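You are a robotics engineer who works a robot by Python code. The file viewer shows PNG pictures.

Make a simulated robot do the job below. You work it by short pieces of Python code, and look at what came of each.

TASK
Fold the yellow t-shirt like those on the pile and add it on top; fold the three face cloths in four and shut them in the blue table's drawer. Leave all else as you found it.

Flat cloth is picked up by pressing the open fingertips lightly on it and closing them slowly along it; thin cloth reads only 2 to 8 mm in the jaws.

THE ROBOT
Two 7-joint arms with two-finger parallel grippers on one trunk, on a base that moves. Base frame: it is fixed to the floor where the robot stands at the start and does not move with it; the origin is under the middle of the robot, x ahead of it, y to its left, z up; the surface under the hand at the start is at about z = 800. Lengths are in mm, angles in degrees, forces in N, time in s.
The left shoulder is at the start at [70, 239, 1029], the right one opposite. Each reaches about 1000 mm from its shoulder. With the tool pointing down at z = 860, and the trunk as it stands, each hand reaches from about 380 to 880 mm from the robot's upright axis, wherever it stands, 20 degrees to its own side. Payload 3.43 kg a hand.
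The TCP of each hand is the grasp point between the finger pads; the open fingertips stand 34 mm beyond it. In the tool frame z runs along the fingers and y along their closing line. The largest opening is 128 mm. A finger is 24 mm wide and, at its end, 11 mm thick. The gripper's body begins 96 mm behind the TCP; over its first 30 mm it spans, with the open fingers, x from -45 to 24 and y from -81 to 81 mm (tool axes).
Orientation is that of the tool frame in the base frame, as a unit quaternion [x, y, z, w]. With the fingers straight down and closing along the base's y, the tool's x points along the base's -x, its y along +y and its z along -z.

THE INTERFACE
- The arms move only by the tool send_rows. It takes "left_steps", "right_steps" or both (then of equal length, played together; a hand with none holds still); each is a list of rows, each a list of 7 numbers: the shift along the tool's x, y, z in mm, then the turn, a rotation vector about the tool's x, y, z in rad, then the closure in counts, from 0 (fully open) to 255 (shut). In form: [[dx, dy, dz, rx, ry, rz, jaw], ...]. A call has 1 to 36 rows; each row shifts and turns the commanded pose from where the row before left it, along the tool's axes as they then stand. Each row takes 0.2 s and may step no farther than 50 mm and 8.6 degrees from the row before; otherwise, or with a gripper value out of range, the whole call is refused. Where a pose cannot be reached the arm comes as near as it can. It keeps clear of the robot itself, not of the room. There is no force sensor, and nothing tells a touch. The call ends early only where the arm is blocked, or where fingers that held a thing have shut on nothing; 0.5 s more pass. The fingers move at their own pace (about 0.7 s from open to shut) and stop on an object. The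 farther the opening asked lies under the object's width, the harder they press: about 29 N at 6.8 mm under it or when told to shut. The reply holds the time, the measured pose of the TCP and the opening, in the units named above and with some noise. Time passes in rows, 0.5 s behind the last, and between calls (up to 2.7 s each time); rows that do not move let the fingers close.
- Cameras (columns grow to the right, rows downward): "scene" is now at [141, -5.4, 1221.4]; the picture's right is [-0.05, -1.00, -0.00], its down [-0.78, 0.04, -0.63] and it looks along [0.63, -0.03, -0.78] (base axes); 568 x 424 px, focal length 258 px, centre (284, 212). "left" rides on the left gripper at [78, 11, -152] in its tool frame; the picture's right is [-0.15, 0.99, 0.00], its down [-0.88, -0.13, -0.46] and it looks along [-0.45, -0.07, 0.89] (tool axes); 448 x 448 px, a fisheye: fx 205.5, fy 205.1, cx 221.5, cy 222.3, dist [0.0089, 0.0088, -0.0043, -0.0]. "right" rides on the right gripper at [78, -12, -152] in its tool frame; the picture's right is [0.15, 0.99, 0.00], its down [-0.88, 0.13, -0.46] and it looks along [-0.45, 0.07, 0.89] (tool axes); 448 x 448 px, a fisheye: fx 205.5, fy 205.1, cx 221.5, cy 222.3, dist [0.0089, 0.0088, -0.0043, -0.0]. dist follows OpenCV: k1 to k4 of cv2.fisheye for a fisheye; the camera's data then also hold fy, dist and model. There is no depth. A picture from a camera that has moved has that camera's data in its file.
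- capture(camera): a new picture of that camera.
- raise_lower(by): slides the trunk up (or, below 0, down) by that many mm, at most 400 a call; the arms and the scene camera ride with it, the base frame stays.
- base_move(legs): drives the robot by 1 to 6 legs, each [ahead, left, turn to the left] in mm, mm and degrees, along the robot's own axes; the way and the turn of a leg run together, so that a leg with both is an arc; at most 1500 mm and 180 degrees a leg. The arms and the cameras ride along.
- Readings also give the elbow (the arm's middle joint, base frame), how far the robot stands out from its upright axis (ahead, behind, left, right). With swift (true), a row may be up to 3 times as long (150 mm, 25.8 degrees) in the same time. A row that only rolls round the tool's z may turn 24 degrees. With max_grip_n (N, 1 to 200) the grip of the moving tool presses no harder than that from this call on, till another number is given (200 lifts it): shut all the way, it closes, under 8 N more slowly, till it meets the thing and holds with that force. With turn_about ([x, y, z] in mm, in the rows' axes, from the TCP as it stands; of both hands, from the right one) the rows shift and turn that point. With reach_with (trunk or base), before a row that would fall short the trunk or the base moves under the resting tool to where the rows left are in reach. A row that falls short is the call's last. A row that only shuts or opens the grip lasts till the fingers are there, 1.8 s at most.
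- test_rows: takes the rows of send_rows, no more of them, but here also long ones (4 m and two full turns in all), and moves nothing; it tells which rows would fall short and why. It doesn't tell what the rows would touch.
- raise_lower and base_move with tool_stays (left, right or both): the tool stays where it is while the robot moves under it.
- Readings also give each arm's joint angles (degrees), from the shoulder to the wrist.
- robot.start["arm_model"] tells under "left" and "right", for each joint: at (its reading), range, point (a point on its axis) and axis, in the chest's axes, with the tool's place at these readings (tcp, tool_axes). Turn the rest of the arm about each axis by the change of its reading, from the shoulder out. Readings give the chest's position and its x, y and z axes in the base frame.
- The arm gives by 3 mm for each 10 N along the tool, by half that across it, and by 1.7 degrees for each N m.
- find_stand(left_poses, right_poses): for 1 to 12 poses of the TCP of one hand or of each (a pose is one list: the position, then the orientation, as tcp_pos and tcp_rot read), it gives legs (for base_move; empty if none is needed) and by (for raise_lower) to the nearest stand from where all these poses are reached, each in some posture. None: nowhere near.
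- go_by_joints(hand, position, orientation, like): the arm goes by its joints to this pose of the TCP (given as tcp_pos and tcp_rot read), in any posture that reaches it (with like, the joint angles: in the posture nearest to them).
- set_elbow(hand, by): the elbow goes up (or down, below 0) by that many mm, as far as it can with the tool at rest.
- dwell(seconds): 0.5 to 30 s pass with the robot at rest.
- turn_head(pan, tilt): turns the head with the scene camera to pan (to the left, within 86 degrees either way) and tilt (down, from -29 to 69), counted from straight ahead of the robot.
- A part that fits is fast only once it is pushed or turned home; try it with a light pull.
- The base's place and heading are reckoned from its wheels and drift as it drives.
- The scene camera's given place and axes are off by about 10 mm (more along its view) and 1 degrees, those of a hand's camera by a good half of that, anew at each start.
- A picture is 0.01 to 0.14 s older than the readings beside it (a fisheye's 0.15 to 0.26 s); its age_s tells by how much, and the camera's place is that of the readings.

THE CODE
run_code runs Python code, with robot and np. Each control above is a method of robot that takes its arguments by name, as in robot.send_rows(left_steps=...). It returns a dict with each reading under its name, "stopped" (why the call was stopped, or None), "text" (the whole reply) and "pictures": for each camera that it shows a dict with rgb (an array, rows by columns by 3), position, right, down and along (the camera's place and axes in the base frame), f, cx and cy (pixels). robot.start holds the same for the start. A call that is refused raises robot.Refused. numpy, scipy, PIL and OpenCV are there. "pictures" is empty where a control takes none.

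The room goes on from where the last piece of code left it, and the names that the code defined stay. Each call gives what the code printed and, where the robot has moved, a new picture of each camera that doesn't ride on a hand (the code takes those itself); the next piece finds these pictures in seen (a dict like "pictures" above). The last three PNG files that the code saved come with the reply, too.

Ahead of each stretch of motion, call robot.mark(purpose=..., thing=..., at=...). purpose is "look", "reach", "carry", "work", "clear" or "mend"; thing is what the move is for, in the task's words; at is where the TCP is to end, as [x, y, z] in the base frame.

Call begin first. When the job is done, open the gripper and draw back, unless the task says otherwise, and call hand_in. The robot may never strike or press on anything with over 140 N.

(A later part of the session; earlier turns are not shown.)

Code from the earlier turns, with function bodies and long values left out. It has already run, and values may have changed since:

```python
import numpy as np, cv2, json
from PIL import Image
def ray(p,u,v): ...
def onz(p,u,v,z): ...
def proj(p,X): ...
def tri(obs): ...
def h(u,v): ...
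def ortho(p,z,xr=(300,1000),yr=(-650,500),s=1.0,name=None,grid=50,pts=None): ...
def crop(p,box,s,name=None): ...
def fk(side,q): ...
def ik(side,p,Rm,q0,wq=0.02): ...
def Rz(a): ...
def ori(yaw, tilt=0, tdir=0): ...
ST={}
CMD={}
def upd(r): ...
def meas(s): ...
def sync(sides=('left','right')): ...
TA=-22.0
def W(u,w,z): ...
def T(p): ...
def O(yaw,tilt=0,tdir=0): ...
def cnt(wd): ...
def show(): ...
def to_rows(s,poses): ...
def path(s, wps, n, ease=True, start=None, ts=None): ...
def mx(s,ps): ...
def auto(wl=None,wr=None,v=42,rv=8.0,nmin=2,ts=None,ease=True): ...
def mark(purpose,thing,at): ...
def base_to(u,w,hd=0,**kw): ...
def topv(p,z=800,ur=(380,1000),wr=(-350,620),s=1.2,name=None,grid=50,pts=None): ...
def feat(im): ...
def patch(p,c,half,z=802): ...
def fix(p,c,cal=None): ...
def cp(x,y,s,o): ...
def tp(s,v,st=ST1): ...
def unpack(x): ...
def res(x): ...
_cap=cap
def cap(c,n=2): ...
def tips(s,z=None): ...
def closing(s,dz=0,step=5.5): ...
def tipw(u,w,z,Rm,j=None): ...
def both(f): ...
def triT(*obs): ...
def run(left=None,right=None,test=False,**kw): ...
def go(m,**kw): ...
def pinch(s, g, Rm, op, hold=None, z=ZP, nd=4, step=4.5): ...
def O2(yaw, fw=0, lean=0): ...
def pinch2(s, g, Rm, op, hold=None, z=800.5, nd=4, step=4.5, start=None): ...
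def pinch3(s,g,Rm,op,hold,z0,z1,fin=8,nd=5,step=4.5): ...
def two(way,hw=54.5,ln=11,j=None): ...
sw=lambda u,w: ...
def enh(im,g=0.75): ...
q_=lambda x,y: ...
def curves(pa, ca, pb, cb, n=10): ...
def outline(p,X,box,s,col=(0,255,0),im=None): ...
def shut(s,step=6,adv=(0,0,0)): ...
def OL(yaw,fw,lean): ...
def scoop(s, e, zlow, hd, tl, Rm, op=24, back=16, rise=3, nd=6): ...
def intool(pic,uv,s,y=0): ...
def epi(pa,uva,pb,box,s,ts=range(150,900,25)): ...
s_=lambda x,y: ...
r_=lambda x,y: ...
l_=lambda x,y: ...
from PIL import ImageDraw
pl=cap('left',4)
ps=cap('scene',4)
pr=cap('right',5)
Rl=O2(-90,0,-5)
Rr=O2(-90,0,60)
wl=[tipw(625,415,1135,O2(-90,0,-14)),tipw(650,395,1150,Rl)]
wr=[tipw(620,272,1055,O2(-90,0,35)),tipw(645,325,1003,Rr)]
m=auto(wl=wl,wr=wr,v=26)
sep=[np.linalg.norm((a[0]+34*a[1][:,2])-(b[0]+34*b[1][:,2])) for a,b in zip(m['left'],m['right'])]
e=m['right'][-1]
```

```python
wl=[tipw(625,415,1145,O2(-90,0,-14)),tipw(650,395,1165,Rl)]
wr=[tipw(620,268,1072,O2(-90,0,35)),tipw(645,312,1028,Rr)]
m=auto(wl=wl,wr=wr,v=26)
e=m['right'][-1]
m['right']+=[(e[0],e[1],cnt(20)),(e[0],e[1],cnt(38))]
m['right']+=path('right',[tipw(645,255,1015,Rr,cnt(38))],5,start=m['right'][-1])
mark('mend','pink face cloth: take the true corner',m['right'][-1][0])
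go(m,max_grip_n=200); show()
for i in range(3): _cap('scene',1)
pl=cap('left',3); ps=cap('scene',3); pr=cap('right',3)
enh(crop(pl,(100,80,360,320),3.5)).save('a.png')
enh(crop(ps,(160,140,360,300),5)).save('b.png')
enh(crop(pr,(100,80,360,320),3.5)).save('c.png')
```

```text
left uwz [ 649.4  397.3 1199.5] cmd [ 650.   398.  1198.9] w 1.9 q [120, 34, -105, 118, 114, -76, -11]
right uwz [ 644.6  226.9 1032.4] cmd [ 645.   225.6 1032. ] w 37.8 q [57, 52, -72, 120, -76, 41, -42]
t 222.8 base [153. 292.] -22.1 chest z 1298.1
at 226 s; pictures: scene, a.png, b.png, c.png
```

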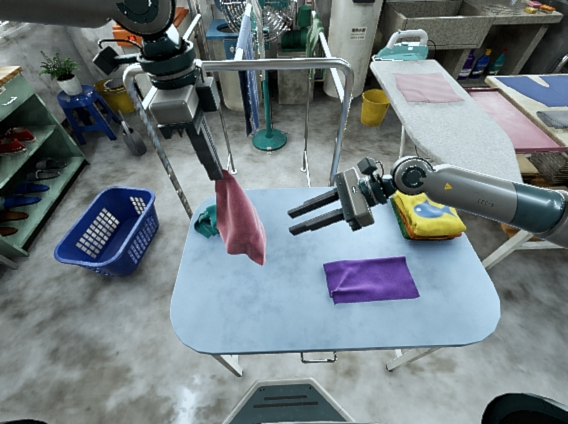

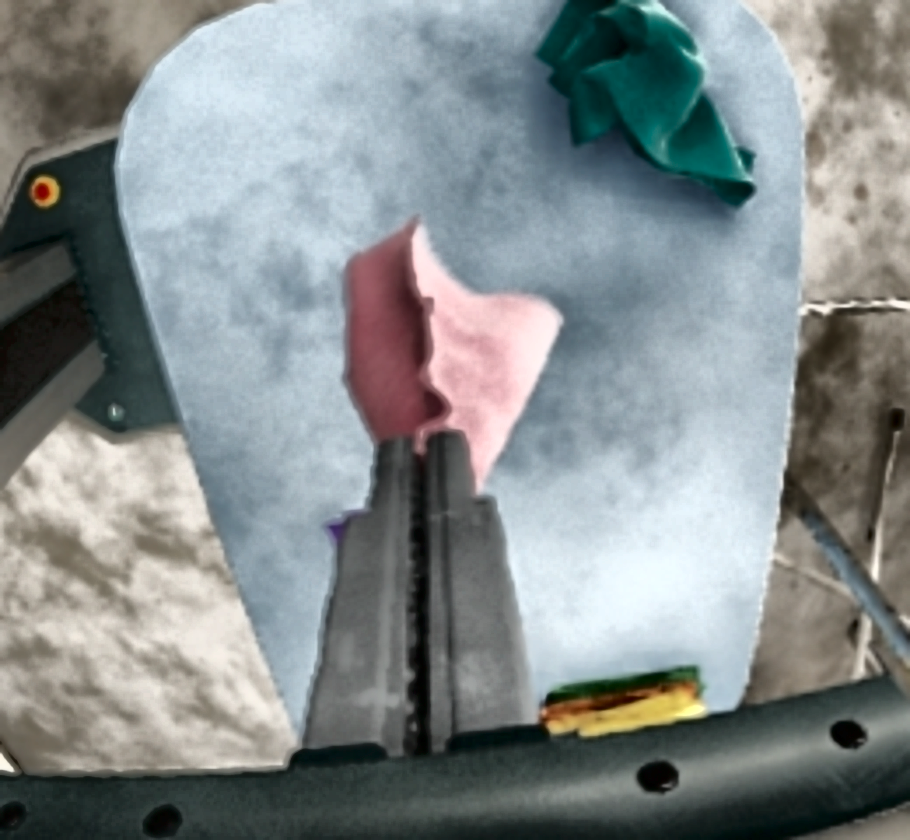

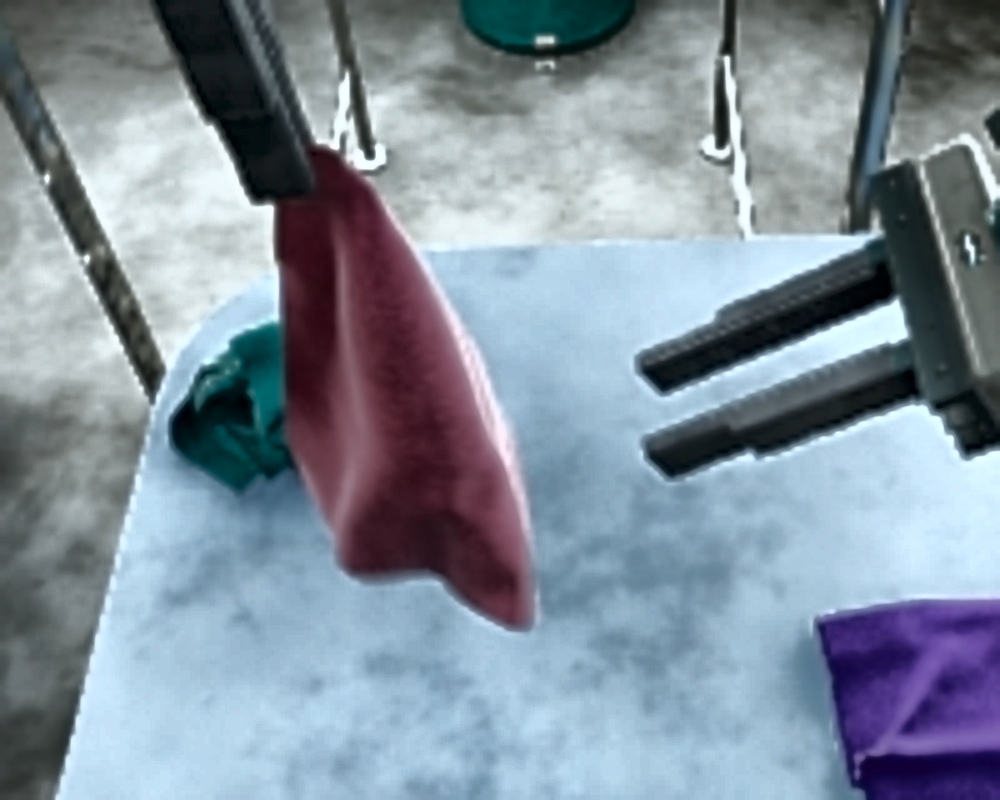

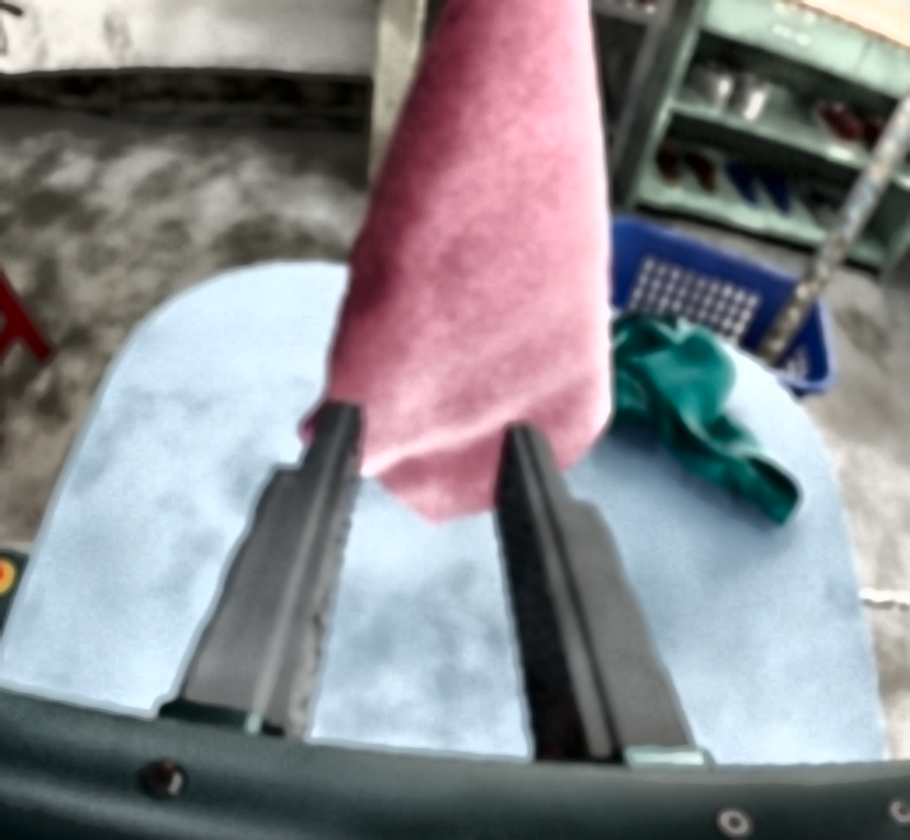

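```python
def ondist(p,uv,c,d):
    o=np.array(p['position']); r=ray(p,*uv); b=(o-c)@r; q=b*b-((o-c)@(o-c)-d*d); return T(o+r*(-b+np.sqrt(q))).round(0)
tipL=meas('left')[0]+34*meas('left')[1][:,2]
for nm,xy in [('near',(415,217)),('far',(561,317)),('b1',(348,265)),('b2',(345,375)),('b3',(480,293)),('far2',(545,298))]:
    print(nm,[ondist(pl,cp(*xy,3.5,(100,80)),tipL,d).tolist() for d in(190,210,230,260)])
print(triT((pl,cp(561,317,3.5,(100,80))),(pr,cp(608,420,3.5,(100,80)))))
print(triT((ps,cp(525,628,5,(160,140))),(pr,cp(365,472,3.5,(100,80)))))
print(triT((ps,cp(350,577,5,(160,140))),(pr,cp(303,437,3.5,(100,80)))))
print(triT((ps,cp(350,577,5,(160,140))),(pl,cp(348,265,3.5,(100,80)))))
enh(crop(pl,(180,130,280,230),9)).save('a.png')
enh(crop(pr,(140,0,340,250),4)).save('c.png')
```

```text
near [[653.0, 434.0, 980.0], [652.0, 431.0, 959.0], [652.0, 427.0, 938.0], [651.0, 422.0, 907.0]]
far [[720.0, 374.0, 990.0], [723.0, 367.0, 971.0], [726.0, 360.0, 951.0], [731.0, 350.0, 923.0]]
b1 [[615.0, 415.0, 980.0], [612.0, 411.0, 960.0], [610.0, 406.0, 939.0], [606.0, 399.0, 909.0]]
b2 [[602.0, 357.0, 985.0], [599.0, 350.0, 967.0], [596.0, 342.0, 948.0], [591.0, 331.0, 920.0]]
b3 [[680.0, 389.0, 978.0], [681.0, 383.0, 958.0], [682.0, 377.0, 939.0], [683.0, 368.0, 909.0]]
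far2 [[713.0, 384.0, 987.0], [716.0, 378.0, 967.0], [718.0, 371.0, 947.0], [722.0, 362.0, 918.0]]
(array([729., 352., 927.]), [0.6, 0.6])
(array([615., 331., 880.]), [7.8, 7.8])
(array([605., 385., 894.]), [38.8, 38.8])
(array([609., 407., 940.]), [0.6, 0.6])
at 226 s; pictures: a.png, c.png
```

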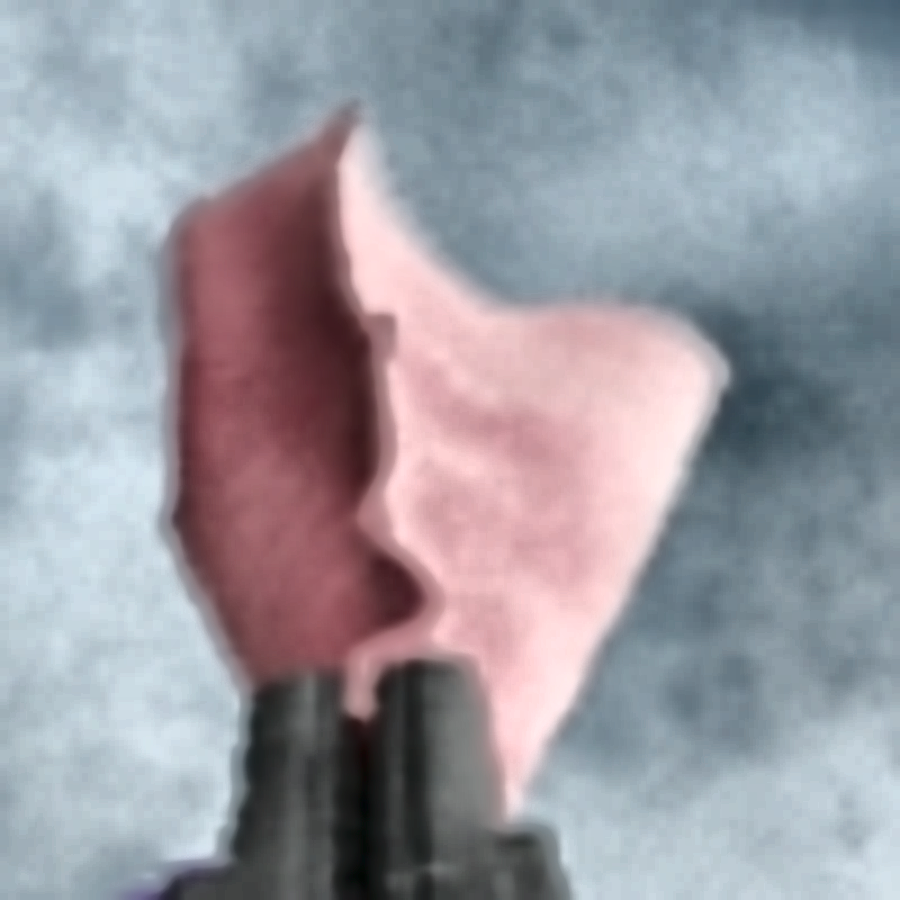

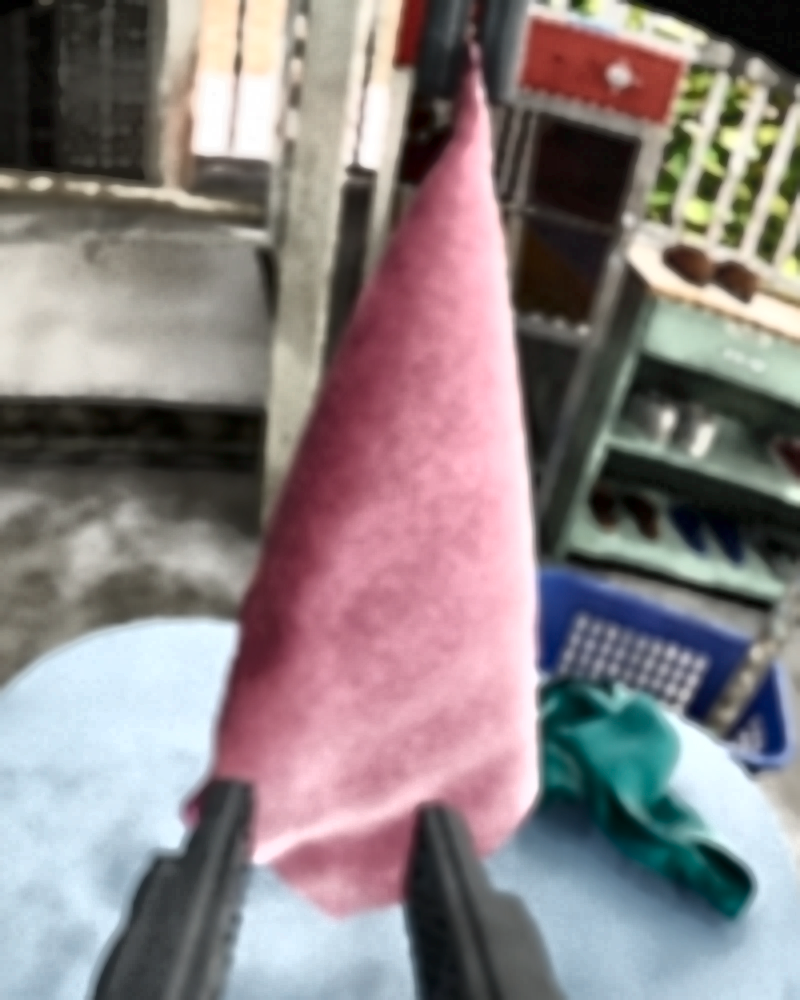

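```python
p0,R0=CMD['left']
mark('work','pink face cloth: turn its free corners to the right hand',p0)
prof=np.array([4,9,14,17,18,18,18,18,17,15,11,7,4.]); ang=np.cumsum(prof)
rows=[(p0,R0@Rz(a),255) for a in ang]
print(ang[-1], run(left=rows,test=True))
run(left=rows); show()
for i in range(4): _cap('scene',1)
pl=cap('left',3); ps=cap('scene',3); pr=cap('right',3)
enh(crop(pl,(160,110,300,250),6.5)).save('a.png')
enh(crop(ps,(180,150,320,290),7)).save('b.png')
enh(crop(pr,(140,0,340,250),4)).save('c.png')
```

```text
170.0 True
left uwz [ 649.2  398.1 1199.5] cmd [ 650.   398.  1198.9] w 1.9 q [89, 32, -66, 118, 101, -106, -172]
right uwz [ 644.5  227.1 1032.8] cmd [ 645.   225.6 1032. ] w 37.8 q [57, 52, -72, 120, -76, 41, -42]
t 229.4 base [153. 292.] -22.1 chest z 1298.7
at 235 s; pictures: scene, a.png, b.png, c.png
```

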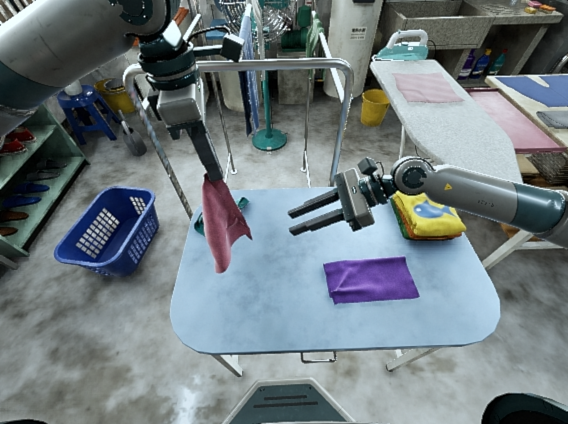

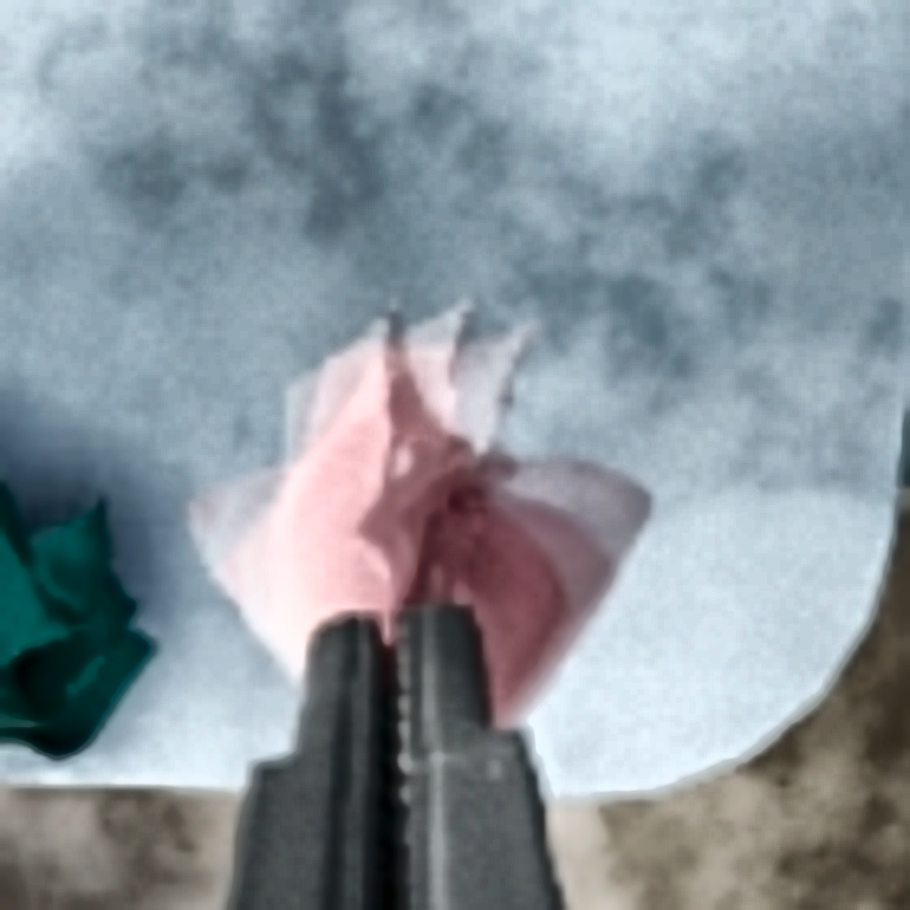

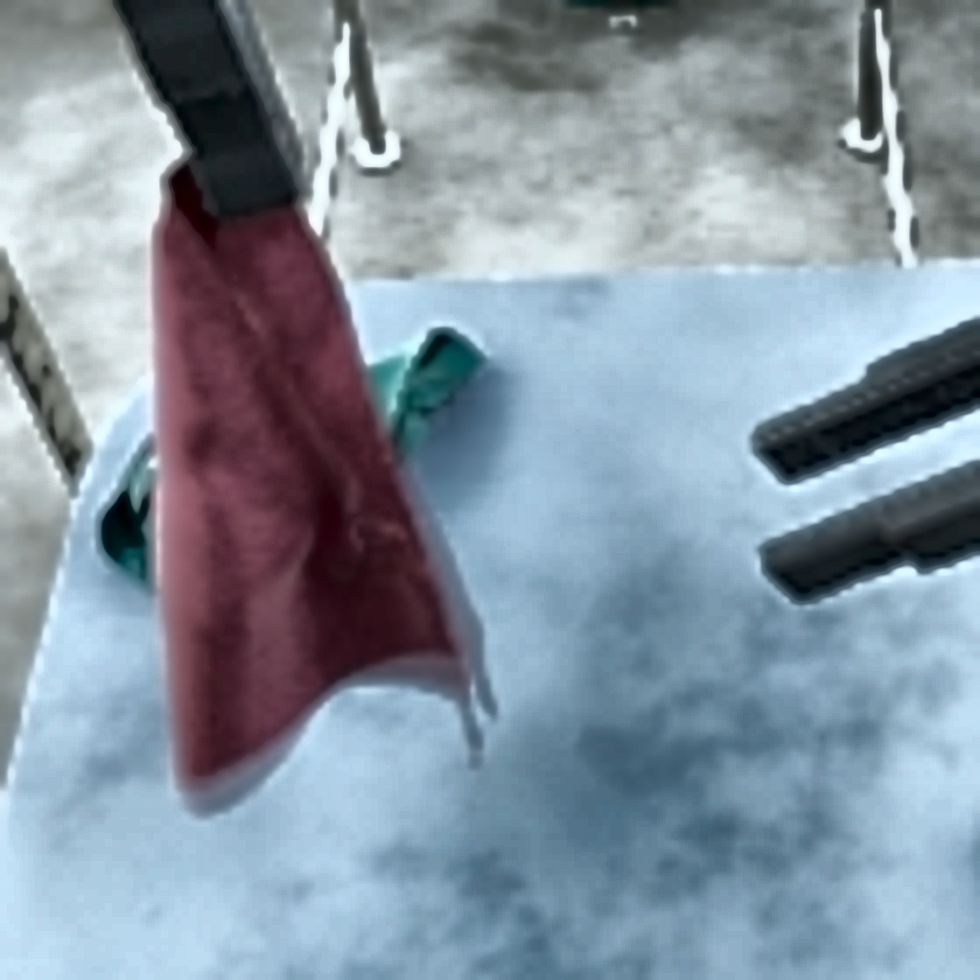

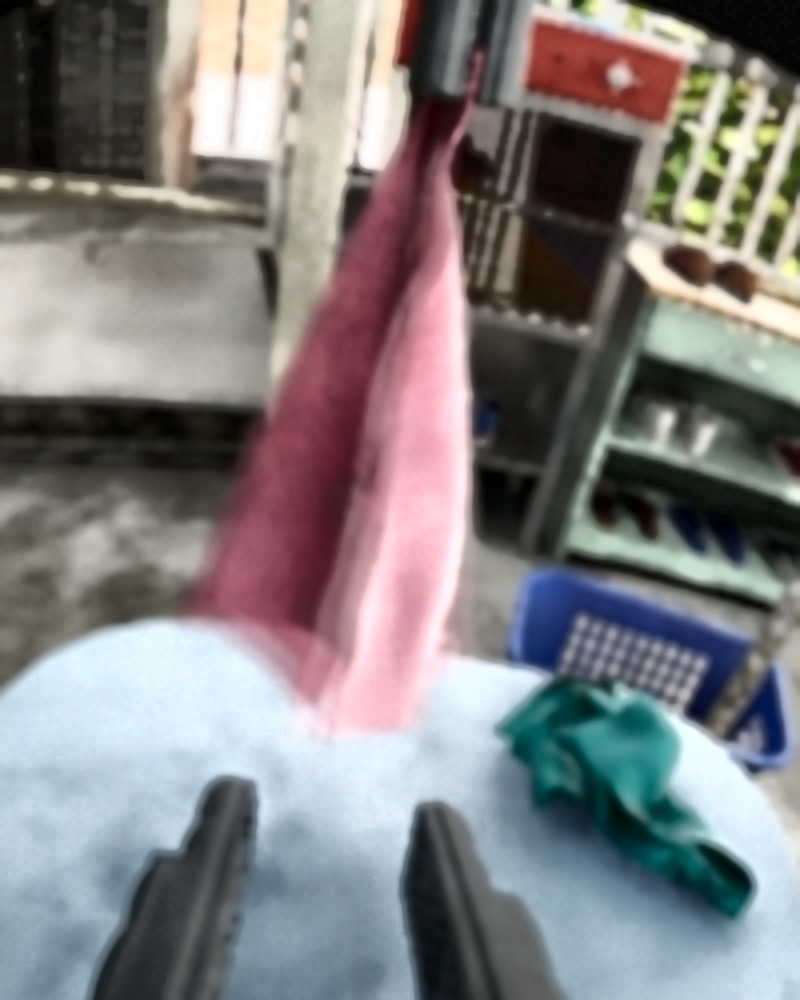

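```python
for i in range(20): _cap('scene',1)
pl=cap('left',2); ps=cap('scene',2); pr=cap('right',2)
enh(crop(pl,(160,110,300,250),6.5)).save('a.png')
enh(crop(ps,(180,150,320,290),7)).save('b.png')
enh(crop(pr,(160,60,300,210),6.5)).save('c.png')
```

```text
at 235 s; pictures: a.png, b.png, c.png
```

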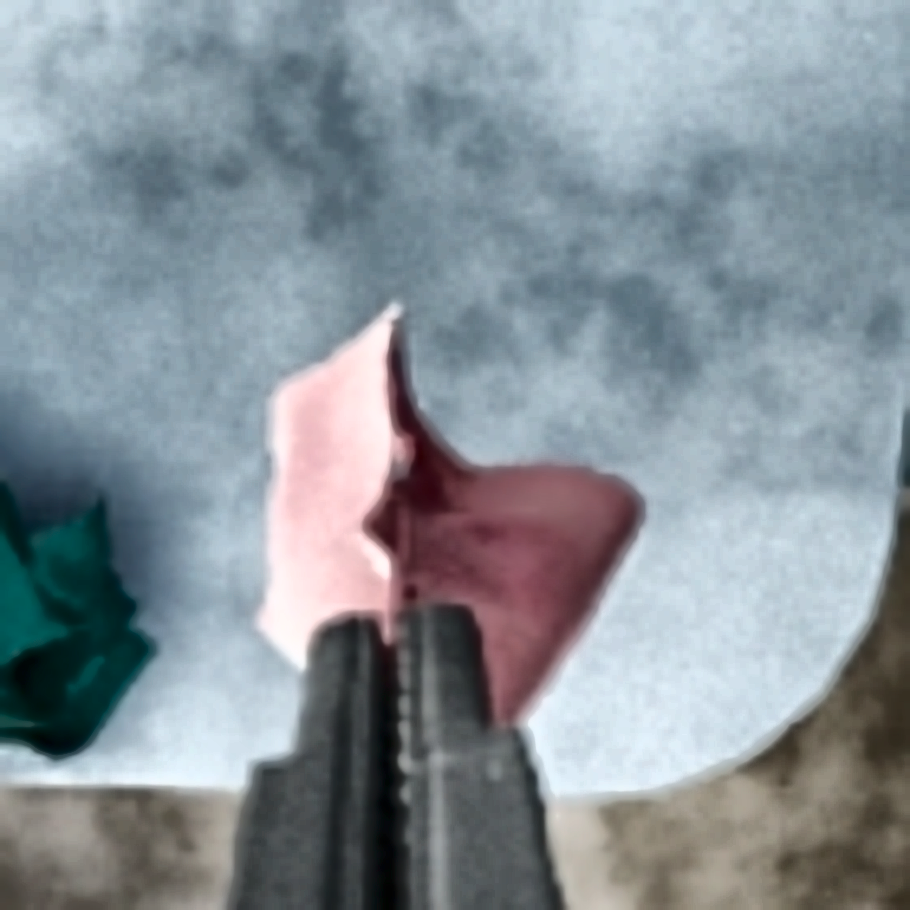

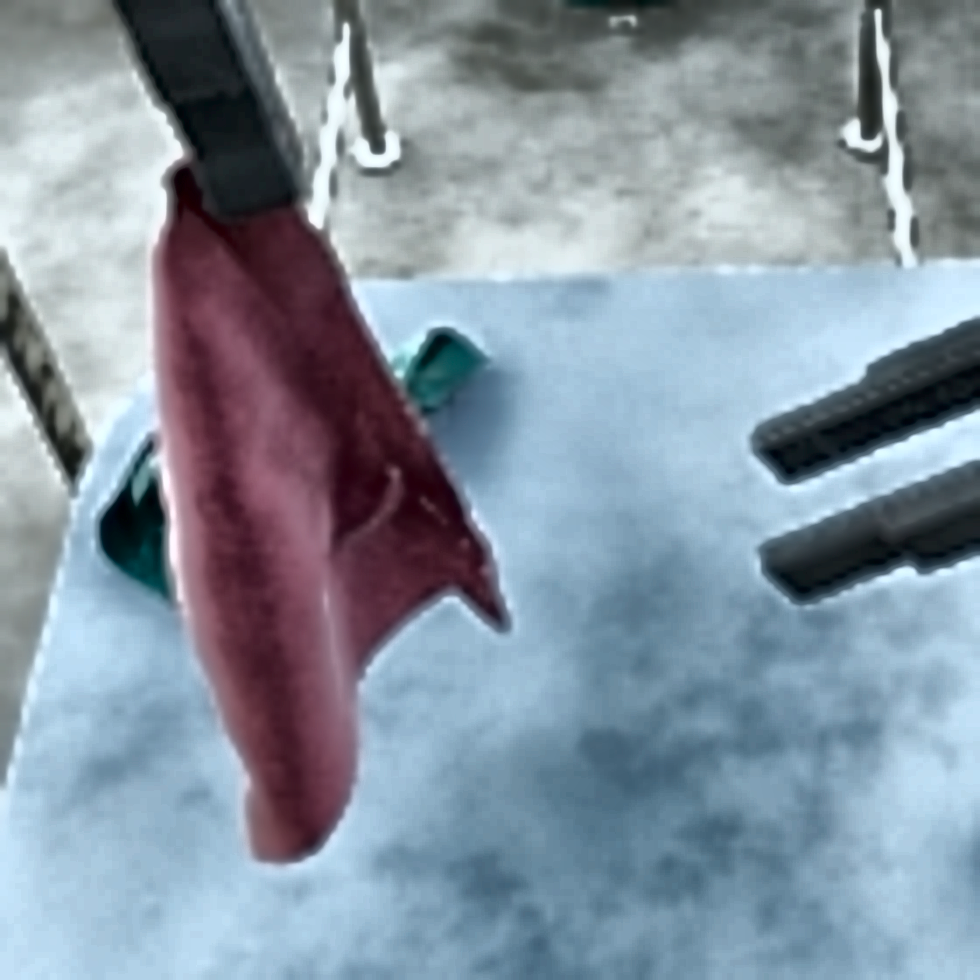

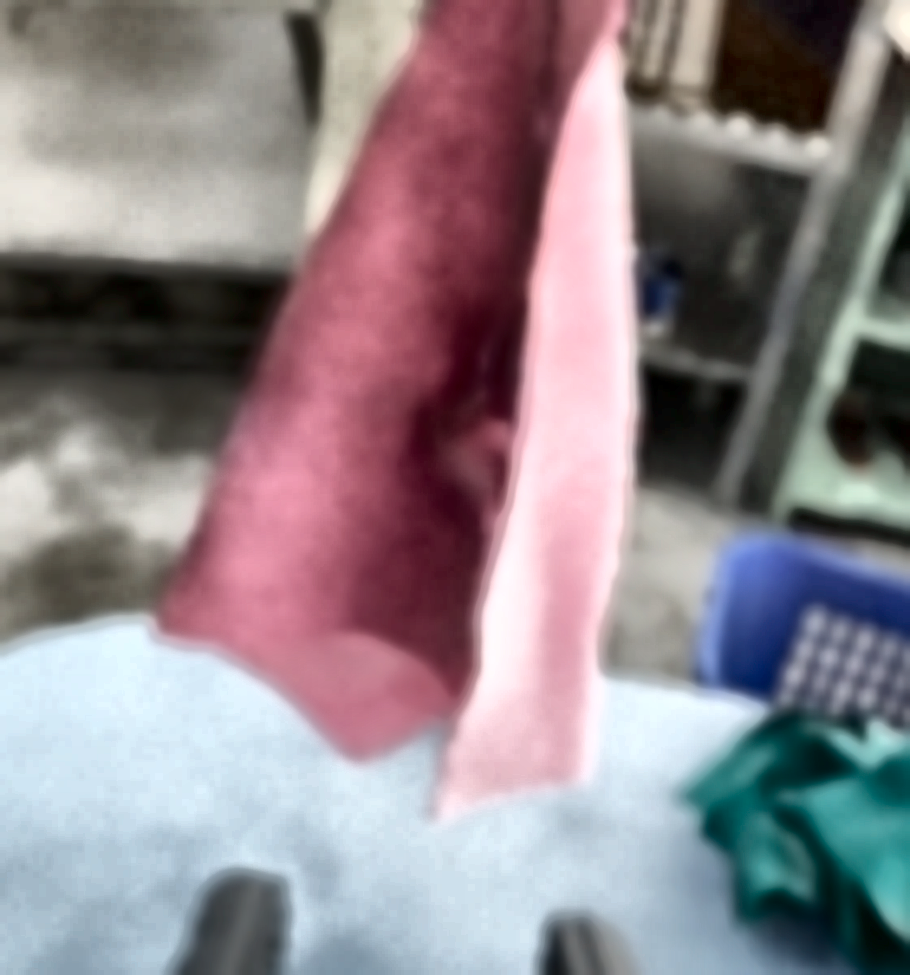

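```python
L=lambda x,y:(pl,cp(x,y,6.5,(160,110))); S=lambda x,y:(ps,cp(x,y,7,(180,150))); Rr_=lambda x,y:(pr,cp(x,y,6.5,(160,60)))
print('corner',triT(L(395,305),S(505,628),Rr_(438,820)))
print('corner',triT(L(395,305),Rr_(438,820)),triT(S(505,628),Rr_(438,820)))
print('far fold',triT(L(277,388),Rr_(590,780)))
print('near fold',triT(L(643,510),Rr_(158,625),S(290,862)))
print('?',triT(S(460,590),Rr_(458,700)), triT(S(460,590),Rr_(590,780)))
print('?',triT(S(393,470),Rr_(495,425)))
print('low',triT(S(360,680),Rr_(358,762)))
pl=cap('left',4); ps=cap('scene',5); pr=cap('right',5)
g=lambda p,b,s:Image.fromarray((255*(np.asarray(crop(p,b,s))/255.)**0.6).astype(np.uint8))
enh(g(pl,(200,145,250,205),15)).save('a.png')
enh(g(ps,(215,200,265,260),15)).save('b.png')
enh(g(pr,(200,110,265,195),11)).save('c.png')
```

```text
corner (array([651., 355., 941.]), [0.9, 0.8, 0.6])
corner (array([651., 356., 939.]), [0.0, 0.0]) (array([651., 354., 941.]), [0.4, 0.4])
far fold (array([688., 384., 933.]), [0.6, 0.6])
near fold (array([568., 424., 932.]), [2.3, 1.4, 1.8])
? (array([651., 367., 968.]), [0.0, 0.0]) (array([683., 376., 933.]), [7.3, 7.3])
? (array([ 650.,  380., 1035.]), [2.2, 2.2])
low (array([636., 404., 918.]), [10.3, 10.3])
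at 235 s; pictures: a.png, b.png, c.png
```

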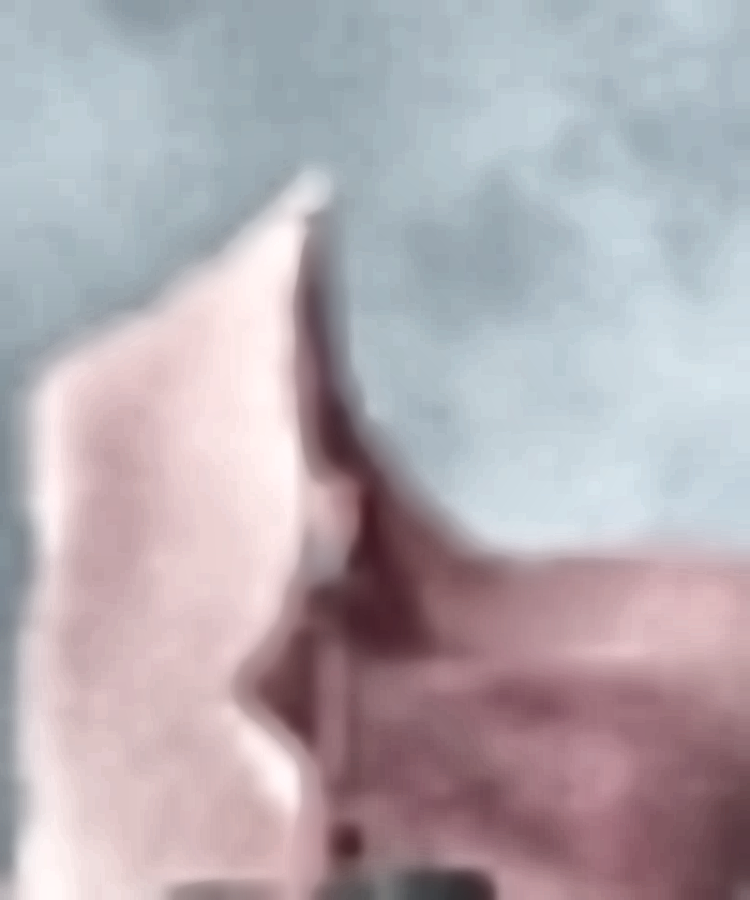

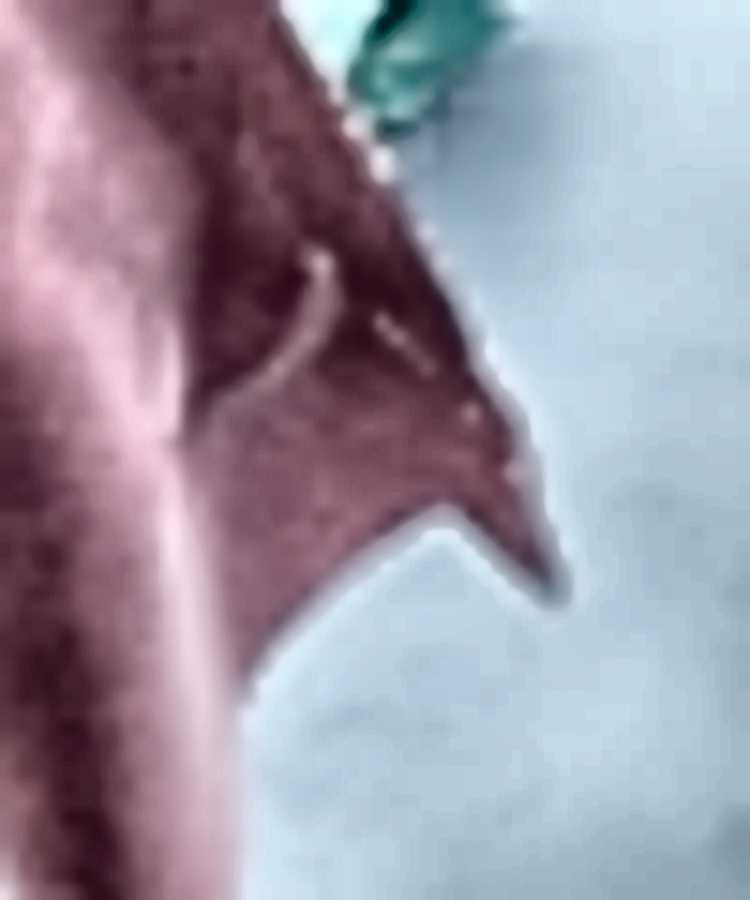

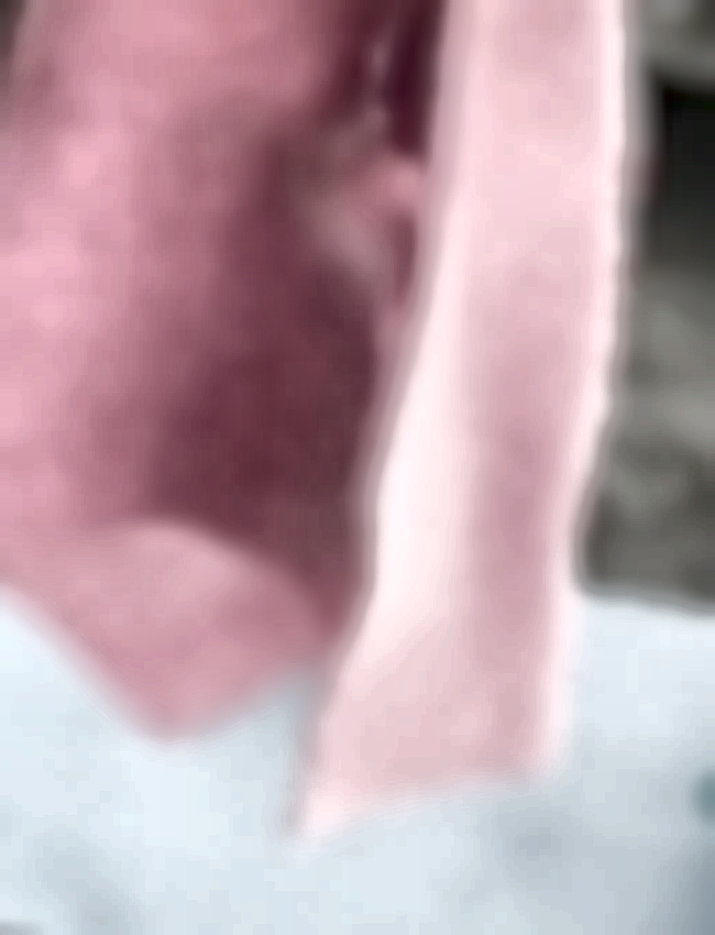

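```python
def O3(az,yaw,fw,lean): return Rz(TA)@Rz(az)@Rz(-TA)@O2(yaw,fw,lean)
Rg=O3(-35,-90,0,72)
print(T(Rg[:,2]),T(Rg[:,0]))
g=np.array([651,355,944.]); dz=T(Rg[:,2])
wr=[tipw(*(g-50*dz),Rg,cnt(32)),tipw(*(g+17*dz),Rg,cnt(30))]
m1=auto(wr=wr,v=30); print(len(m1['right']),run(**m1,test=True))
def zlay(wc,sep,ll,lr,yl,yr,u0=550,endu=28,fwend=26):
    way=[(u0-15,1030,-12),(u0-2,1002,-14),(u0+50,968,-16),(u0+110,922,-16),(u0+142,900,-12)]
    back=[(u0+115,903,0),(u0+72,880,12),(u0+42,845,22),(u0+endu,815,fwend)]
    f=lambda P,sg,y,l:[tipw(u,wc+sg*sep/2,z,O2(y,fw,l)) for u,z,fw in P]
    return (f(way,1,yl,ll),f(way,-1,yr,lr)),(f(back,1,yl,ll),f(back,-1,yr,lr))
for yl,ll in[(-270,-40),(-262,-40),(-255,-40)]:
    (a,b),(c,d)=zlay(350,222,ll,8,yl,-90)
    wl=[tipw(600,440,1120,O2(-262,0,-25)),tipw(545,461,1065,O2(yl,-8,ll))]+a+c
    rows=path('left',wl,36,ease=False)
    print(yl,ll,run(left=rows,test=True))
```

```text
[ 0.54550361  0.77905989 -0.30901699] [0.17724487 0.2531319  0.95105652]
11 True
left hand would fall short: row 3, 4, 5, 6, 7, 8, 9, 10, 11, 13, 14, 15, 16, 17, 18, 19, 20, 21, 22, 23, 24, 28, 29, 30, 31, 32, 33, 34, 35, 36 (row 3: joint 6, 7 at its end (1 is at the shoulder); short by 7.0 mm and 2.0 degrees; another posture of the arm reaches the last pose; with reach_with the robot looks for a place from which the rows are in reach)
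-270 -40 False
left hand would fall short: row 3, 4, 5, 6, 9, 10, 11, 13, 14, 15, 16, 17, 18, 19, 20, 21, 22, 23, 24, 28, 29, 30, 31, 32, 33, 34, 35, 36 (row 3: joint 6, 7 at its end (1 is at the shoulder); short by 7.0 mm and 2.0 degrees; another posture of the arm reaches the last pose; with reach_with the robot looks for a place from which the rows are in reach)
-262 -40 False
left hand would fall short: row 3, 4, 5, 13, 14, 15, 16, 17, 18, 19, 20, 21, 22, 23, 24, 25, 28, 29, 30, 31, 32, 33, 34, 35, 36 (row 3: joint 6, 7 at its end (1 is at the shoulder); short by 7.0 mm and 2.0 degrees; another posture of the arm reaches the last pose; with reach_with the robot looks for a place from which the rows are in reach)
-255 -40 False
at 235 s; pictures: scene
```

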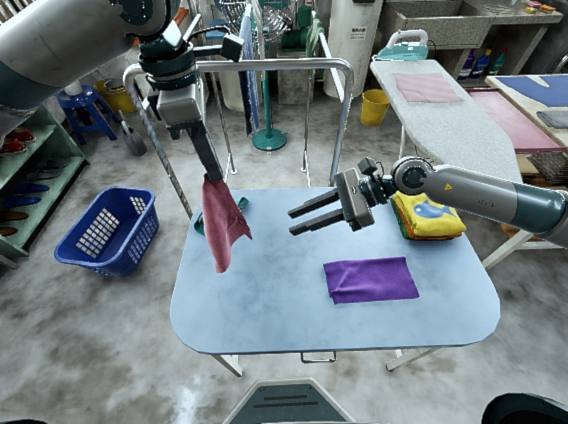

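```python
def zl(c,az,sep,ll,lr,yl,yr,endu=28,fwend=26,sg=1):
    # c: (u,w) of the middle of the edge that lands first; az: direction of the lay, from +u toward +w
    n=np.array([np.cos(np.radians(az)),np.sin(np.radians(az))]); t=np.array([-n[1],n[0]])
    pre=[(-5,1065,-8)]
    way=[(-15,1030,-12),(-2,1002,-14),(50,968,-16),(110,922,-16),(142,900,-12)]
    back=[(115,903,0),(72,880,12),(42,845,22),(endu,815,fwend)]
    f=lambda P,s,y,l:[tipw(*(np.array(c)+n*d*sg+t*s*sep/2),z,O3(az,y,fw*sg,l)) for d,z,fw in P]
    return [(f(P,1,yl,ll),f(P,-1,yr,lr)) for P in(pre,way,back)]
import re
def trows(**D):
    n=max(len(v) for v in D.values()); idx=np.unique(np.linspace(0,n-1,min(n,36)).round().astype(int))
    t=robot.test_rows(**{s+'_steps':to_rows(s,[v[min(i,len(v)-1)] for i in idx]) for s,v in D.items()})['text']
    return 'OK' if 'every row is in reach' in t else t[:230]
for az,c in[(25,(600,330)),(35,(600,320)),(45,(610,300)),(60,(640,280)),(90,(720,230))]:
  for ll in(-40,-28):
    Z=zl(c,az,222,ll,8,-270,-90)
    wl=[tipw(645,400,1140,O3(az*.8,-270,0,-12))]+Z[0][0]+Z[1][0]+Z[2][0]
    print(az,ll,trows(left=path('left',wl,36,ease=False)))
```

```text
25 -40 left hand would fall short: row 10, 11, 12, 18, 19, 20, 21, 22, 23, 24, 29, 30, 31, 32, 33, 34, 35, 36 (row 10: joint 4 at its end (1 is at the shoulder); short by 8.0 mm and 1.0 degrees; another posture of the arm reaches the las
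25 -28 left hand would fall short: row 11, 17, 18, 19, 21, 22, 24, 30, 31, 32, 33, 34, 35, 36 (row 11: joint 4 at its end (1 is at the shoulder); short by 15.0 mm and 2.0 degrees; another posture of the arm reaches the last pose; with re
35 -40 left hand would fall short: row 10, 11, 12, 13, 23, 24, 25, 31, 32, 33, 34, 35, 36 (row 10: joint 4 at its end (1 is at the shoulder); short by 11.0 mm and 2.0 degrees; another posture of the arm reaches the last pose; with reach_
35 -28 left hand would fall short: row 11, 12, 13, 23, 24, 32, 33, 34, 35, 36 (row 11: joint 4 at its end (1 is at the shoulder); short by 23.0 mm and 3.0 degrees; another posture of the arm reaches the last pose; with reach_with the rob
45 -40 left hand would fall short: row 11, 12, 13, 14, 15, 33, 34, 35, 36 (row 11: joint 4 at its end (1 is at the shoulder); short by 15.0 mm and 2.0 degrees; another posture of the arm reaches the last pose; with reach_with the robot l
45 -28 left hand would fall short: row 12, 13, 14, 34 (row 12: joint 4 at its end (1 is at the shoulder); short by 27.0 mm and 3.0 degrees; another posture of the arm reaches the last pose; with reach_with the robot looks for a place fro
60 -40 left hand would fall short: row 13, 14, 15, 16, 17, 18, 32, 33, 34, 35, 36 (row 13: joint 4 at its end (1 is at the shoulder); short by 23.0 mm and 4.0 degrees; another posture of the arm reaches the last pose; with reach_with the
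60 -28 left hand would fall short: row 13, 14, 15, 16, 17 (row 13: joint 4 at its end (1 is at the shoulder); short by 4.0 mm and 1.0 degrees; another posture of the arm reaches the last pose; with reach_with the robot looks for a place 
90 -40 left hand would fall short: row 26 (row 26: joint 4 at its end (1 is at the shoulder); short by 19.0 mm and 0.0 degrees; another posture of the arm reaches the last pose; with reach_with the robot looks for a place from which the 
90 -28 OK
at 235 s; pictures: scene
```

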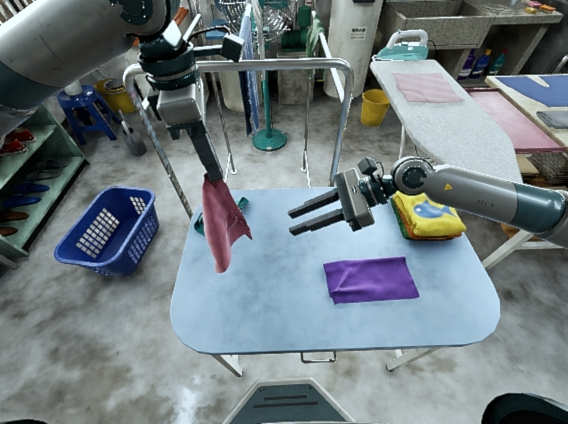

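```python
g=np.array([651,355,945.]); dz=T(Rg[:,2])
wr=[tipw(*(g-60*dz),Rg,cnt(32)),tipw(*(g-22*dz),Rg,cnt(30))]
m1=auto(wr=wr,v=30)
for c,ll in[((720,205),-34),((715,205),-30)]:
    Z=zl(c,90,222,ll,6,-270,-90)
    wl=[tipw(640,370,1140,O3(50,-270,0,-12))]+Z[0][0]+Z[1][0]+Z[2][0]
    wr2=wr+[tipw(750,270,1010,O3(35,-90,0,40))]+Z[0][1]+Z[1][1]+Z[2][1]
    print(c,trows(left=path('left',wl,36,ease=False)),trows(right=path('right',wr2,36,ease=False)))
mark('reach','pink face cloth corner',tipw(*(g+17*dz),Rg)[0])
go(m1); show()
pl=cap('left',2); ps=cap('scene',2); pr=cap('right',3)
im=enh(crop(pr,(160,110,300,260),6.5)); d=ImageDraw.Draw(im)
for X,c in [((651,355,941),'lime'),((651,367,968),'yellow'),((688,384,933),'cyan')]:
    u,v=(proj(pr,W(*X))-[160,110]+.5)*6.5; d.ellipse([u-5,v-5,u+5,v+5],outline=c)
im.save('c.png')
enh(crop(pl,(160,90,300,230),6.5)).save('a.png')
enh(crop(ps,(180,170,320,290),7)).save('b.png')
```

```text
(720, 205) OK OK
(715, 205) OK OK
left uwz [ 649.   398.3 1199.7] cmd [ 650.   398.  1198.9] w 1.9 q [89, 32, -66, 118, 101, -106, -172]
right uwz [619.  312.9 962.9] cmd [620.5 311.4 962.3] w 31.7 q [11, 29, -46, 132, -156, 43, 6]
t 237.1 base [153. 292.] -22.1 chest z 1298.6
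at 238 s; pictures: scene, c.png, a.png, b.png
```

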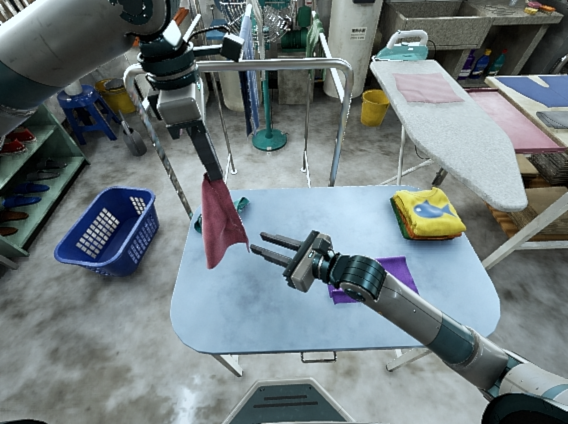

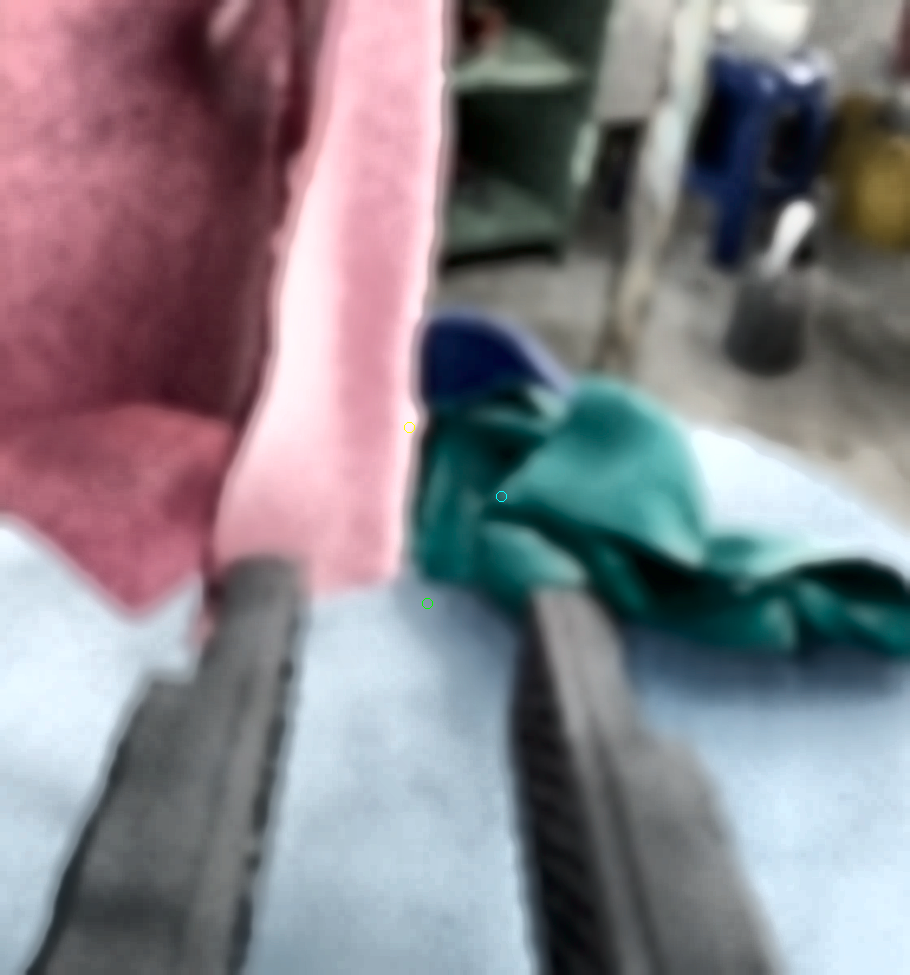

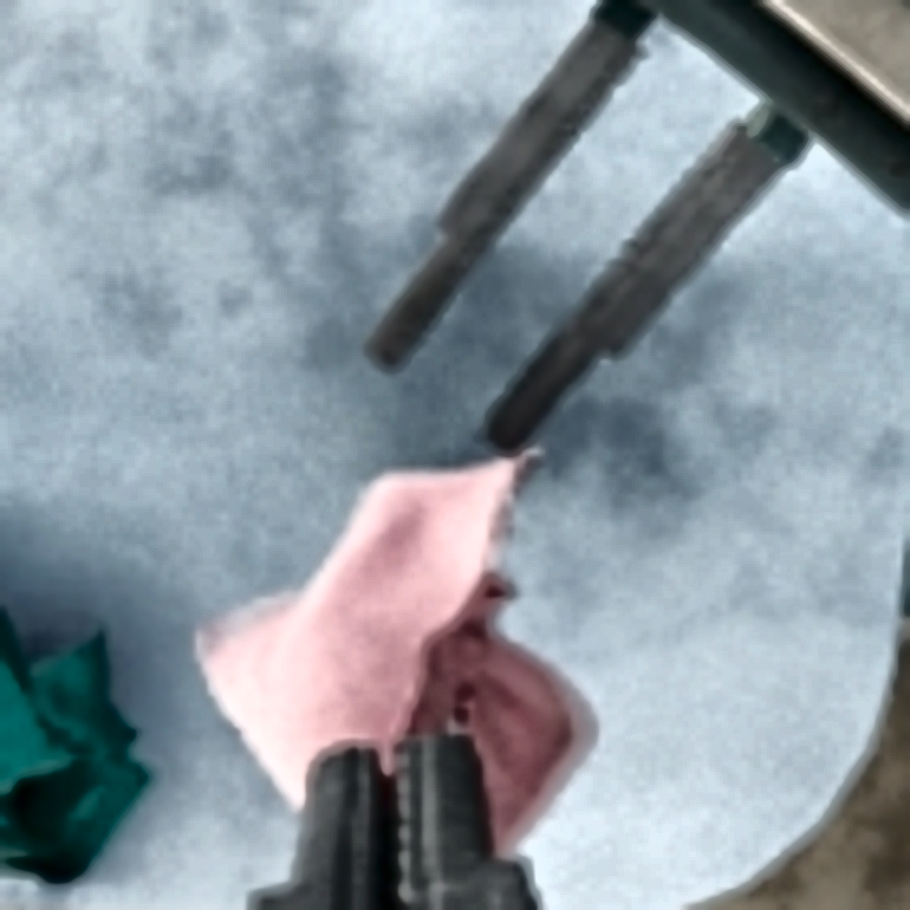

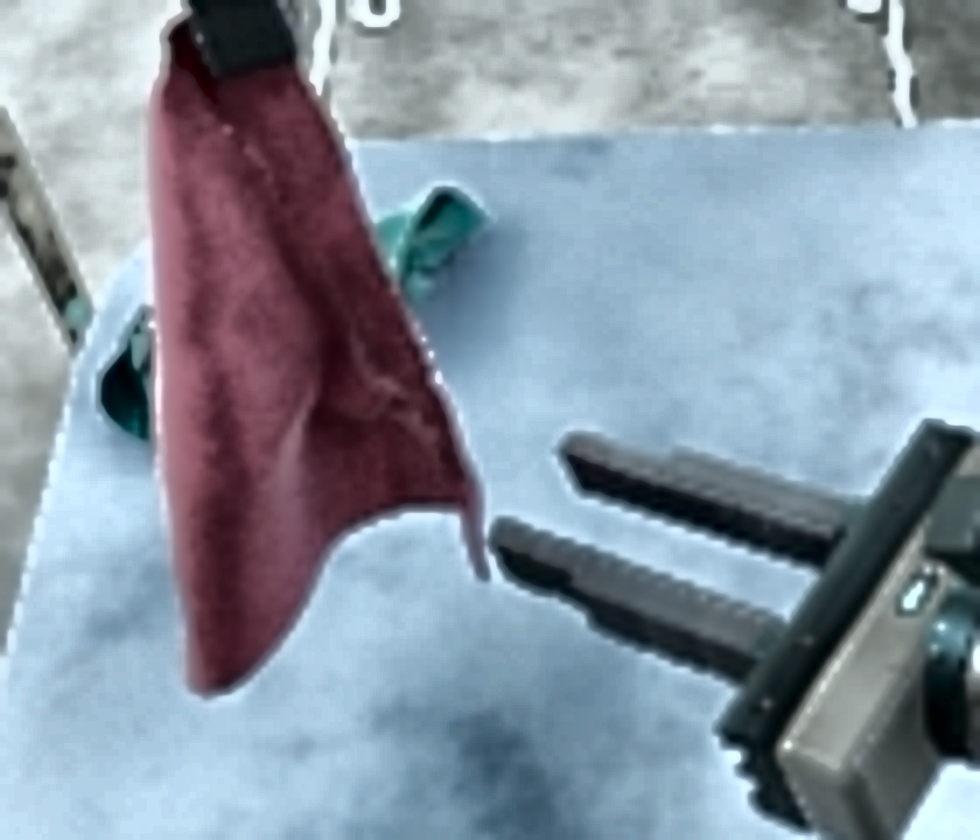

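```python
ims=[]
for i in range(6):
    upd(robot.dwell(seconds=0.5)); q=cap('left',1); ims.append(np.asarray(crop(q,(170,120,280,230),3)))
Image.fromarray(np.vstack([np.hstack(ims[:3]),np.hstack(ims[3:])])).save('a.png'); print(ST['clock'])
```

```text
242.5
at 243 s; pictures: scene, a.png
```

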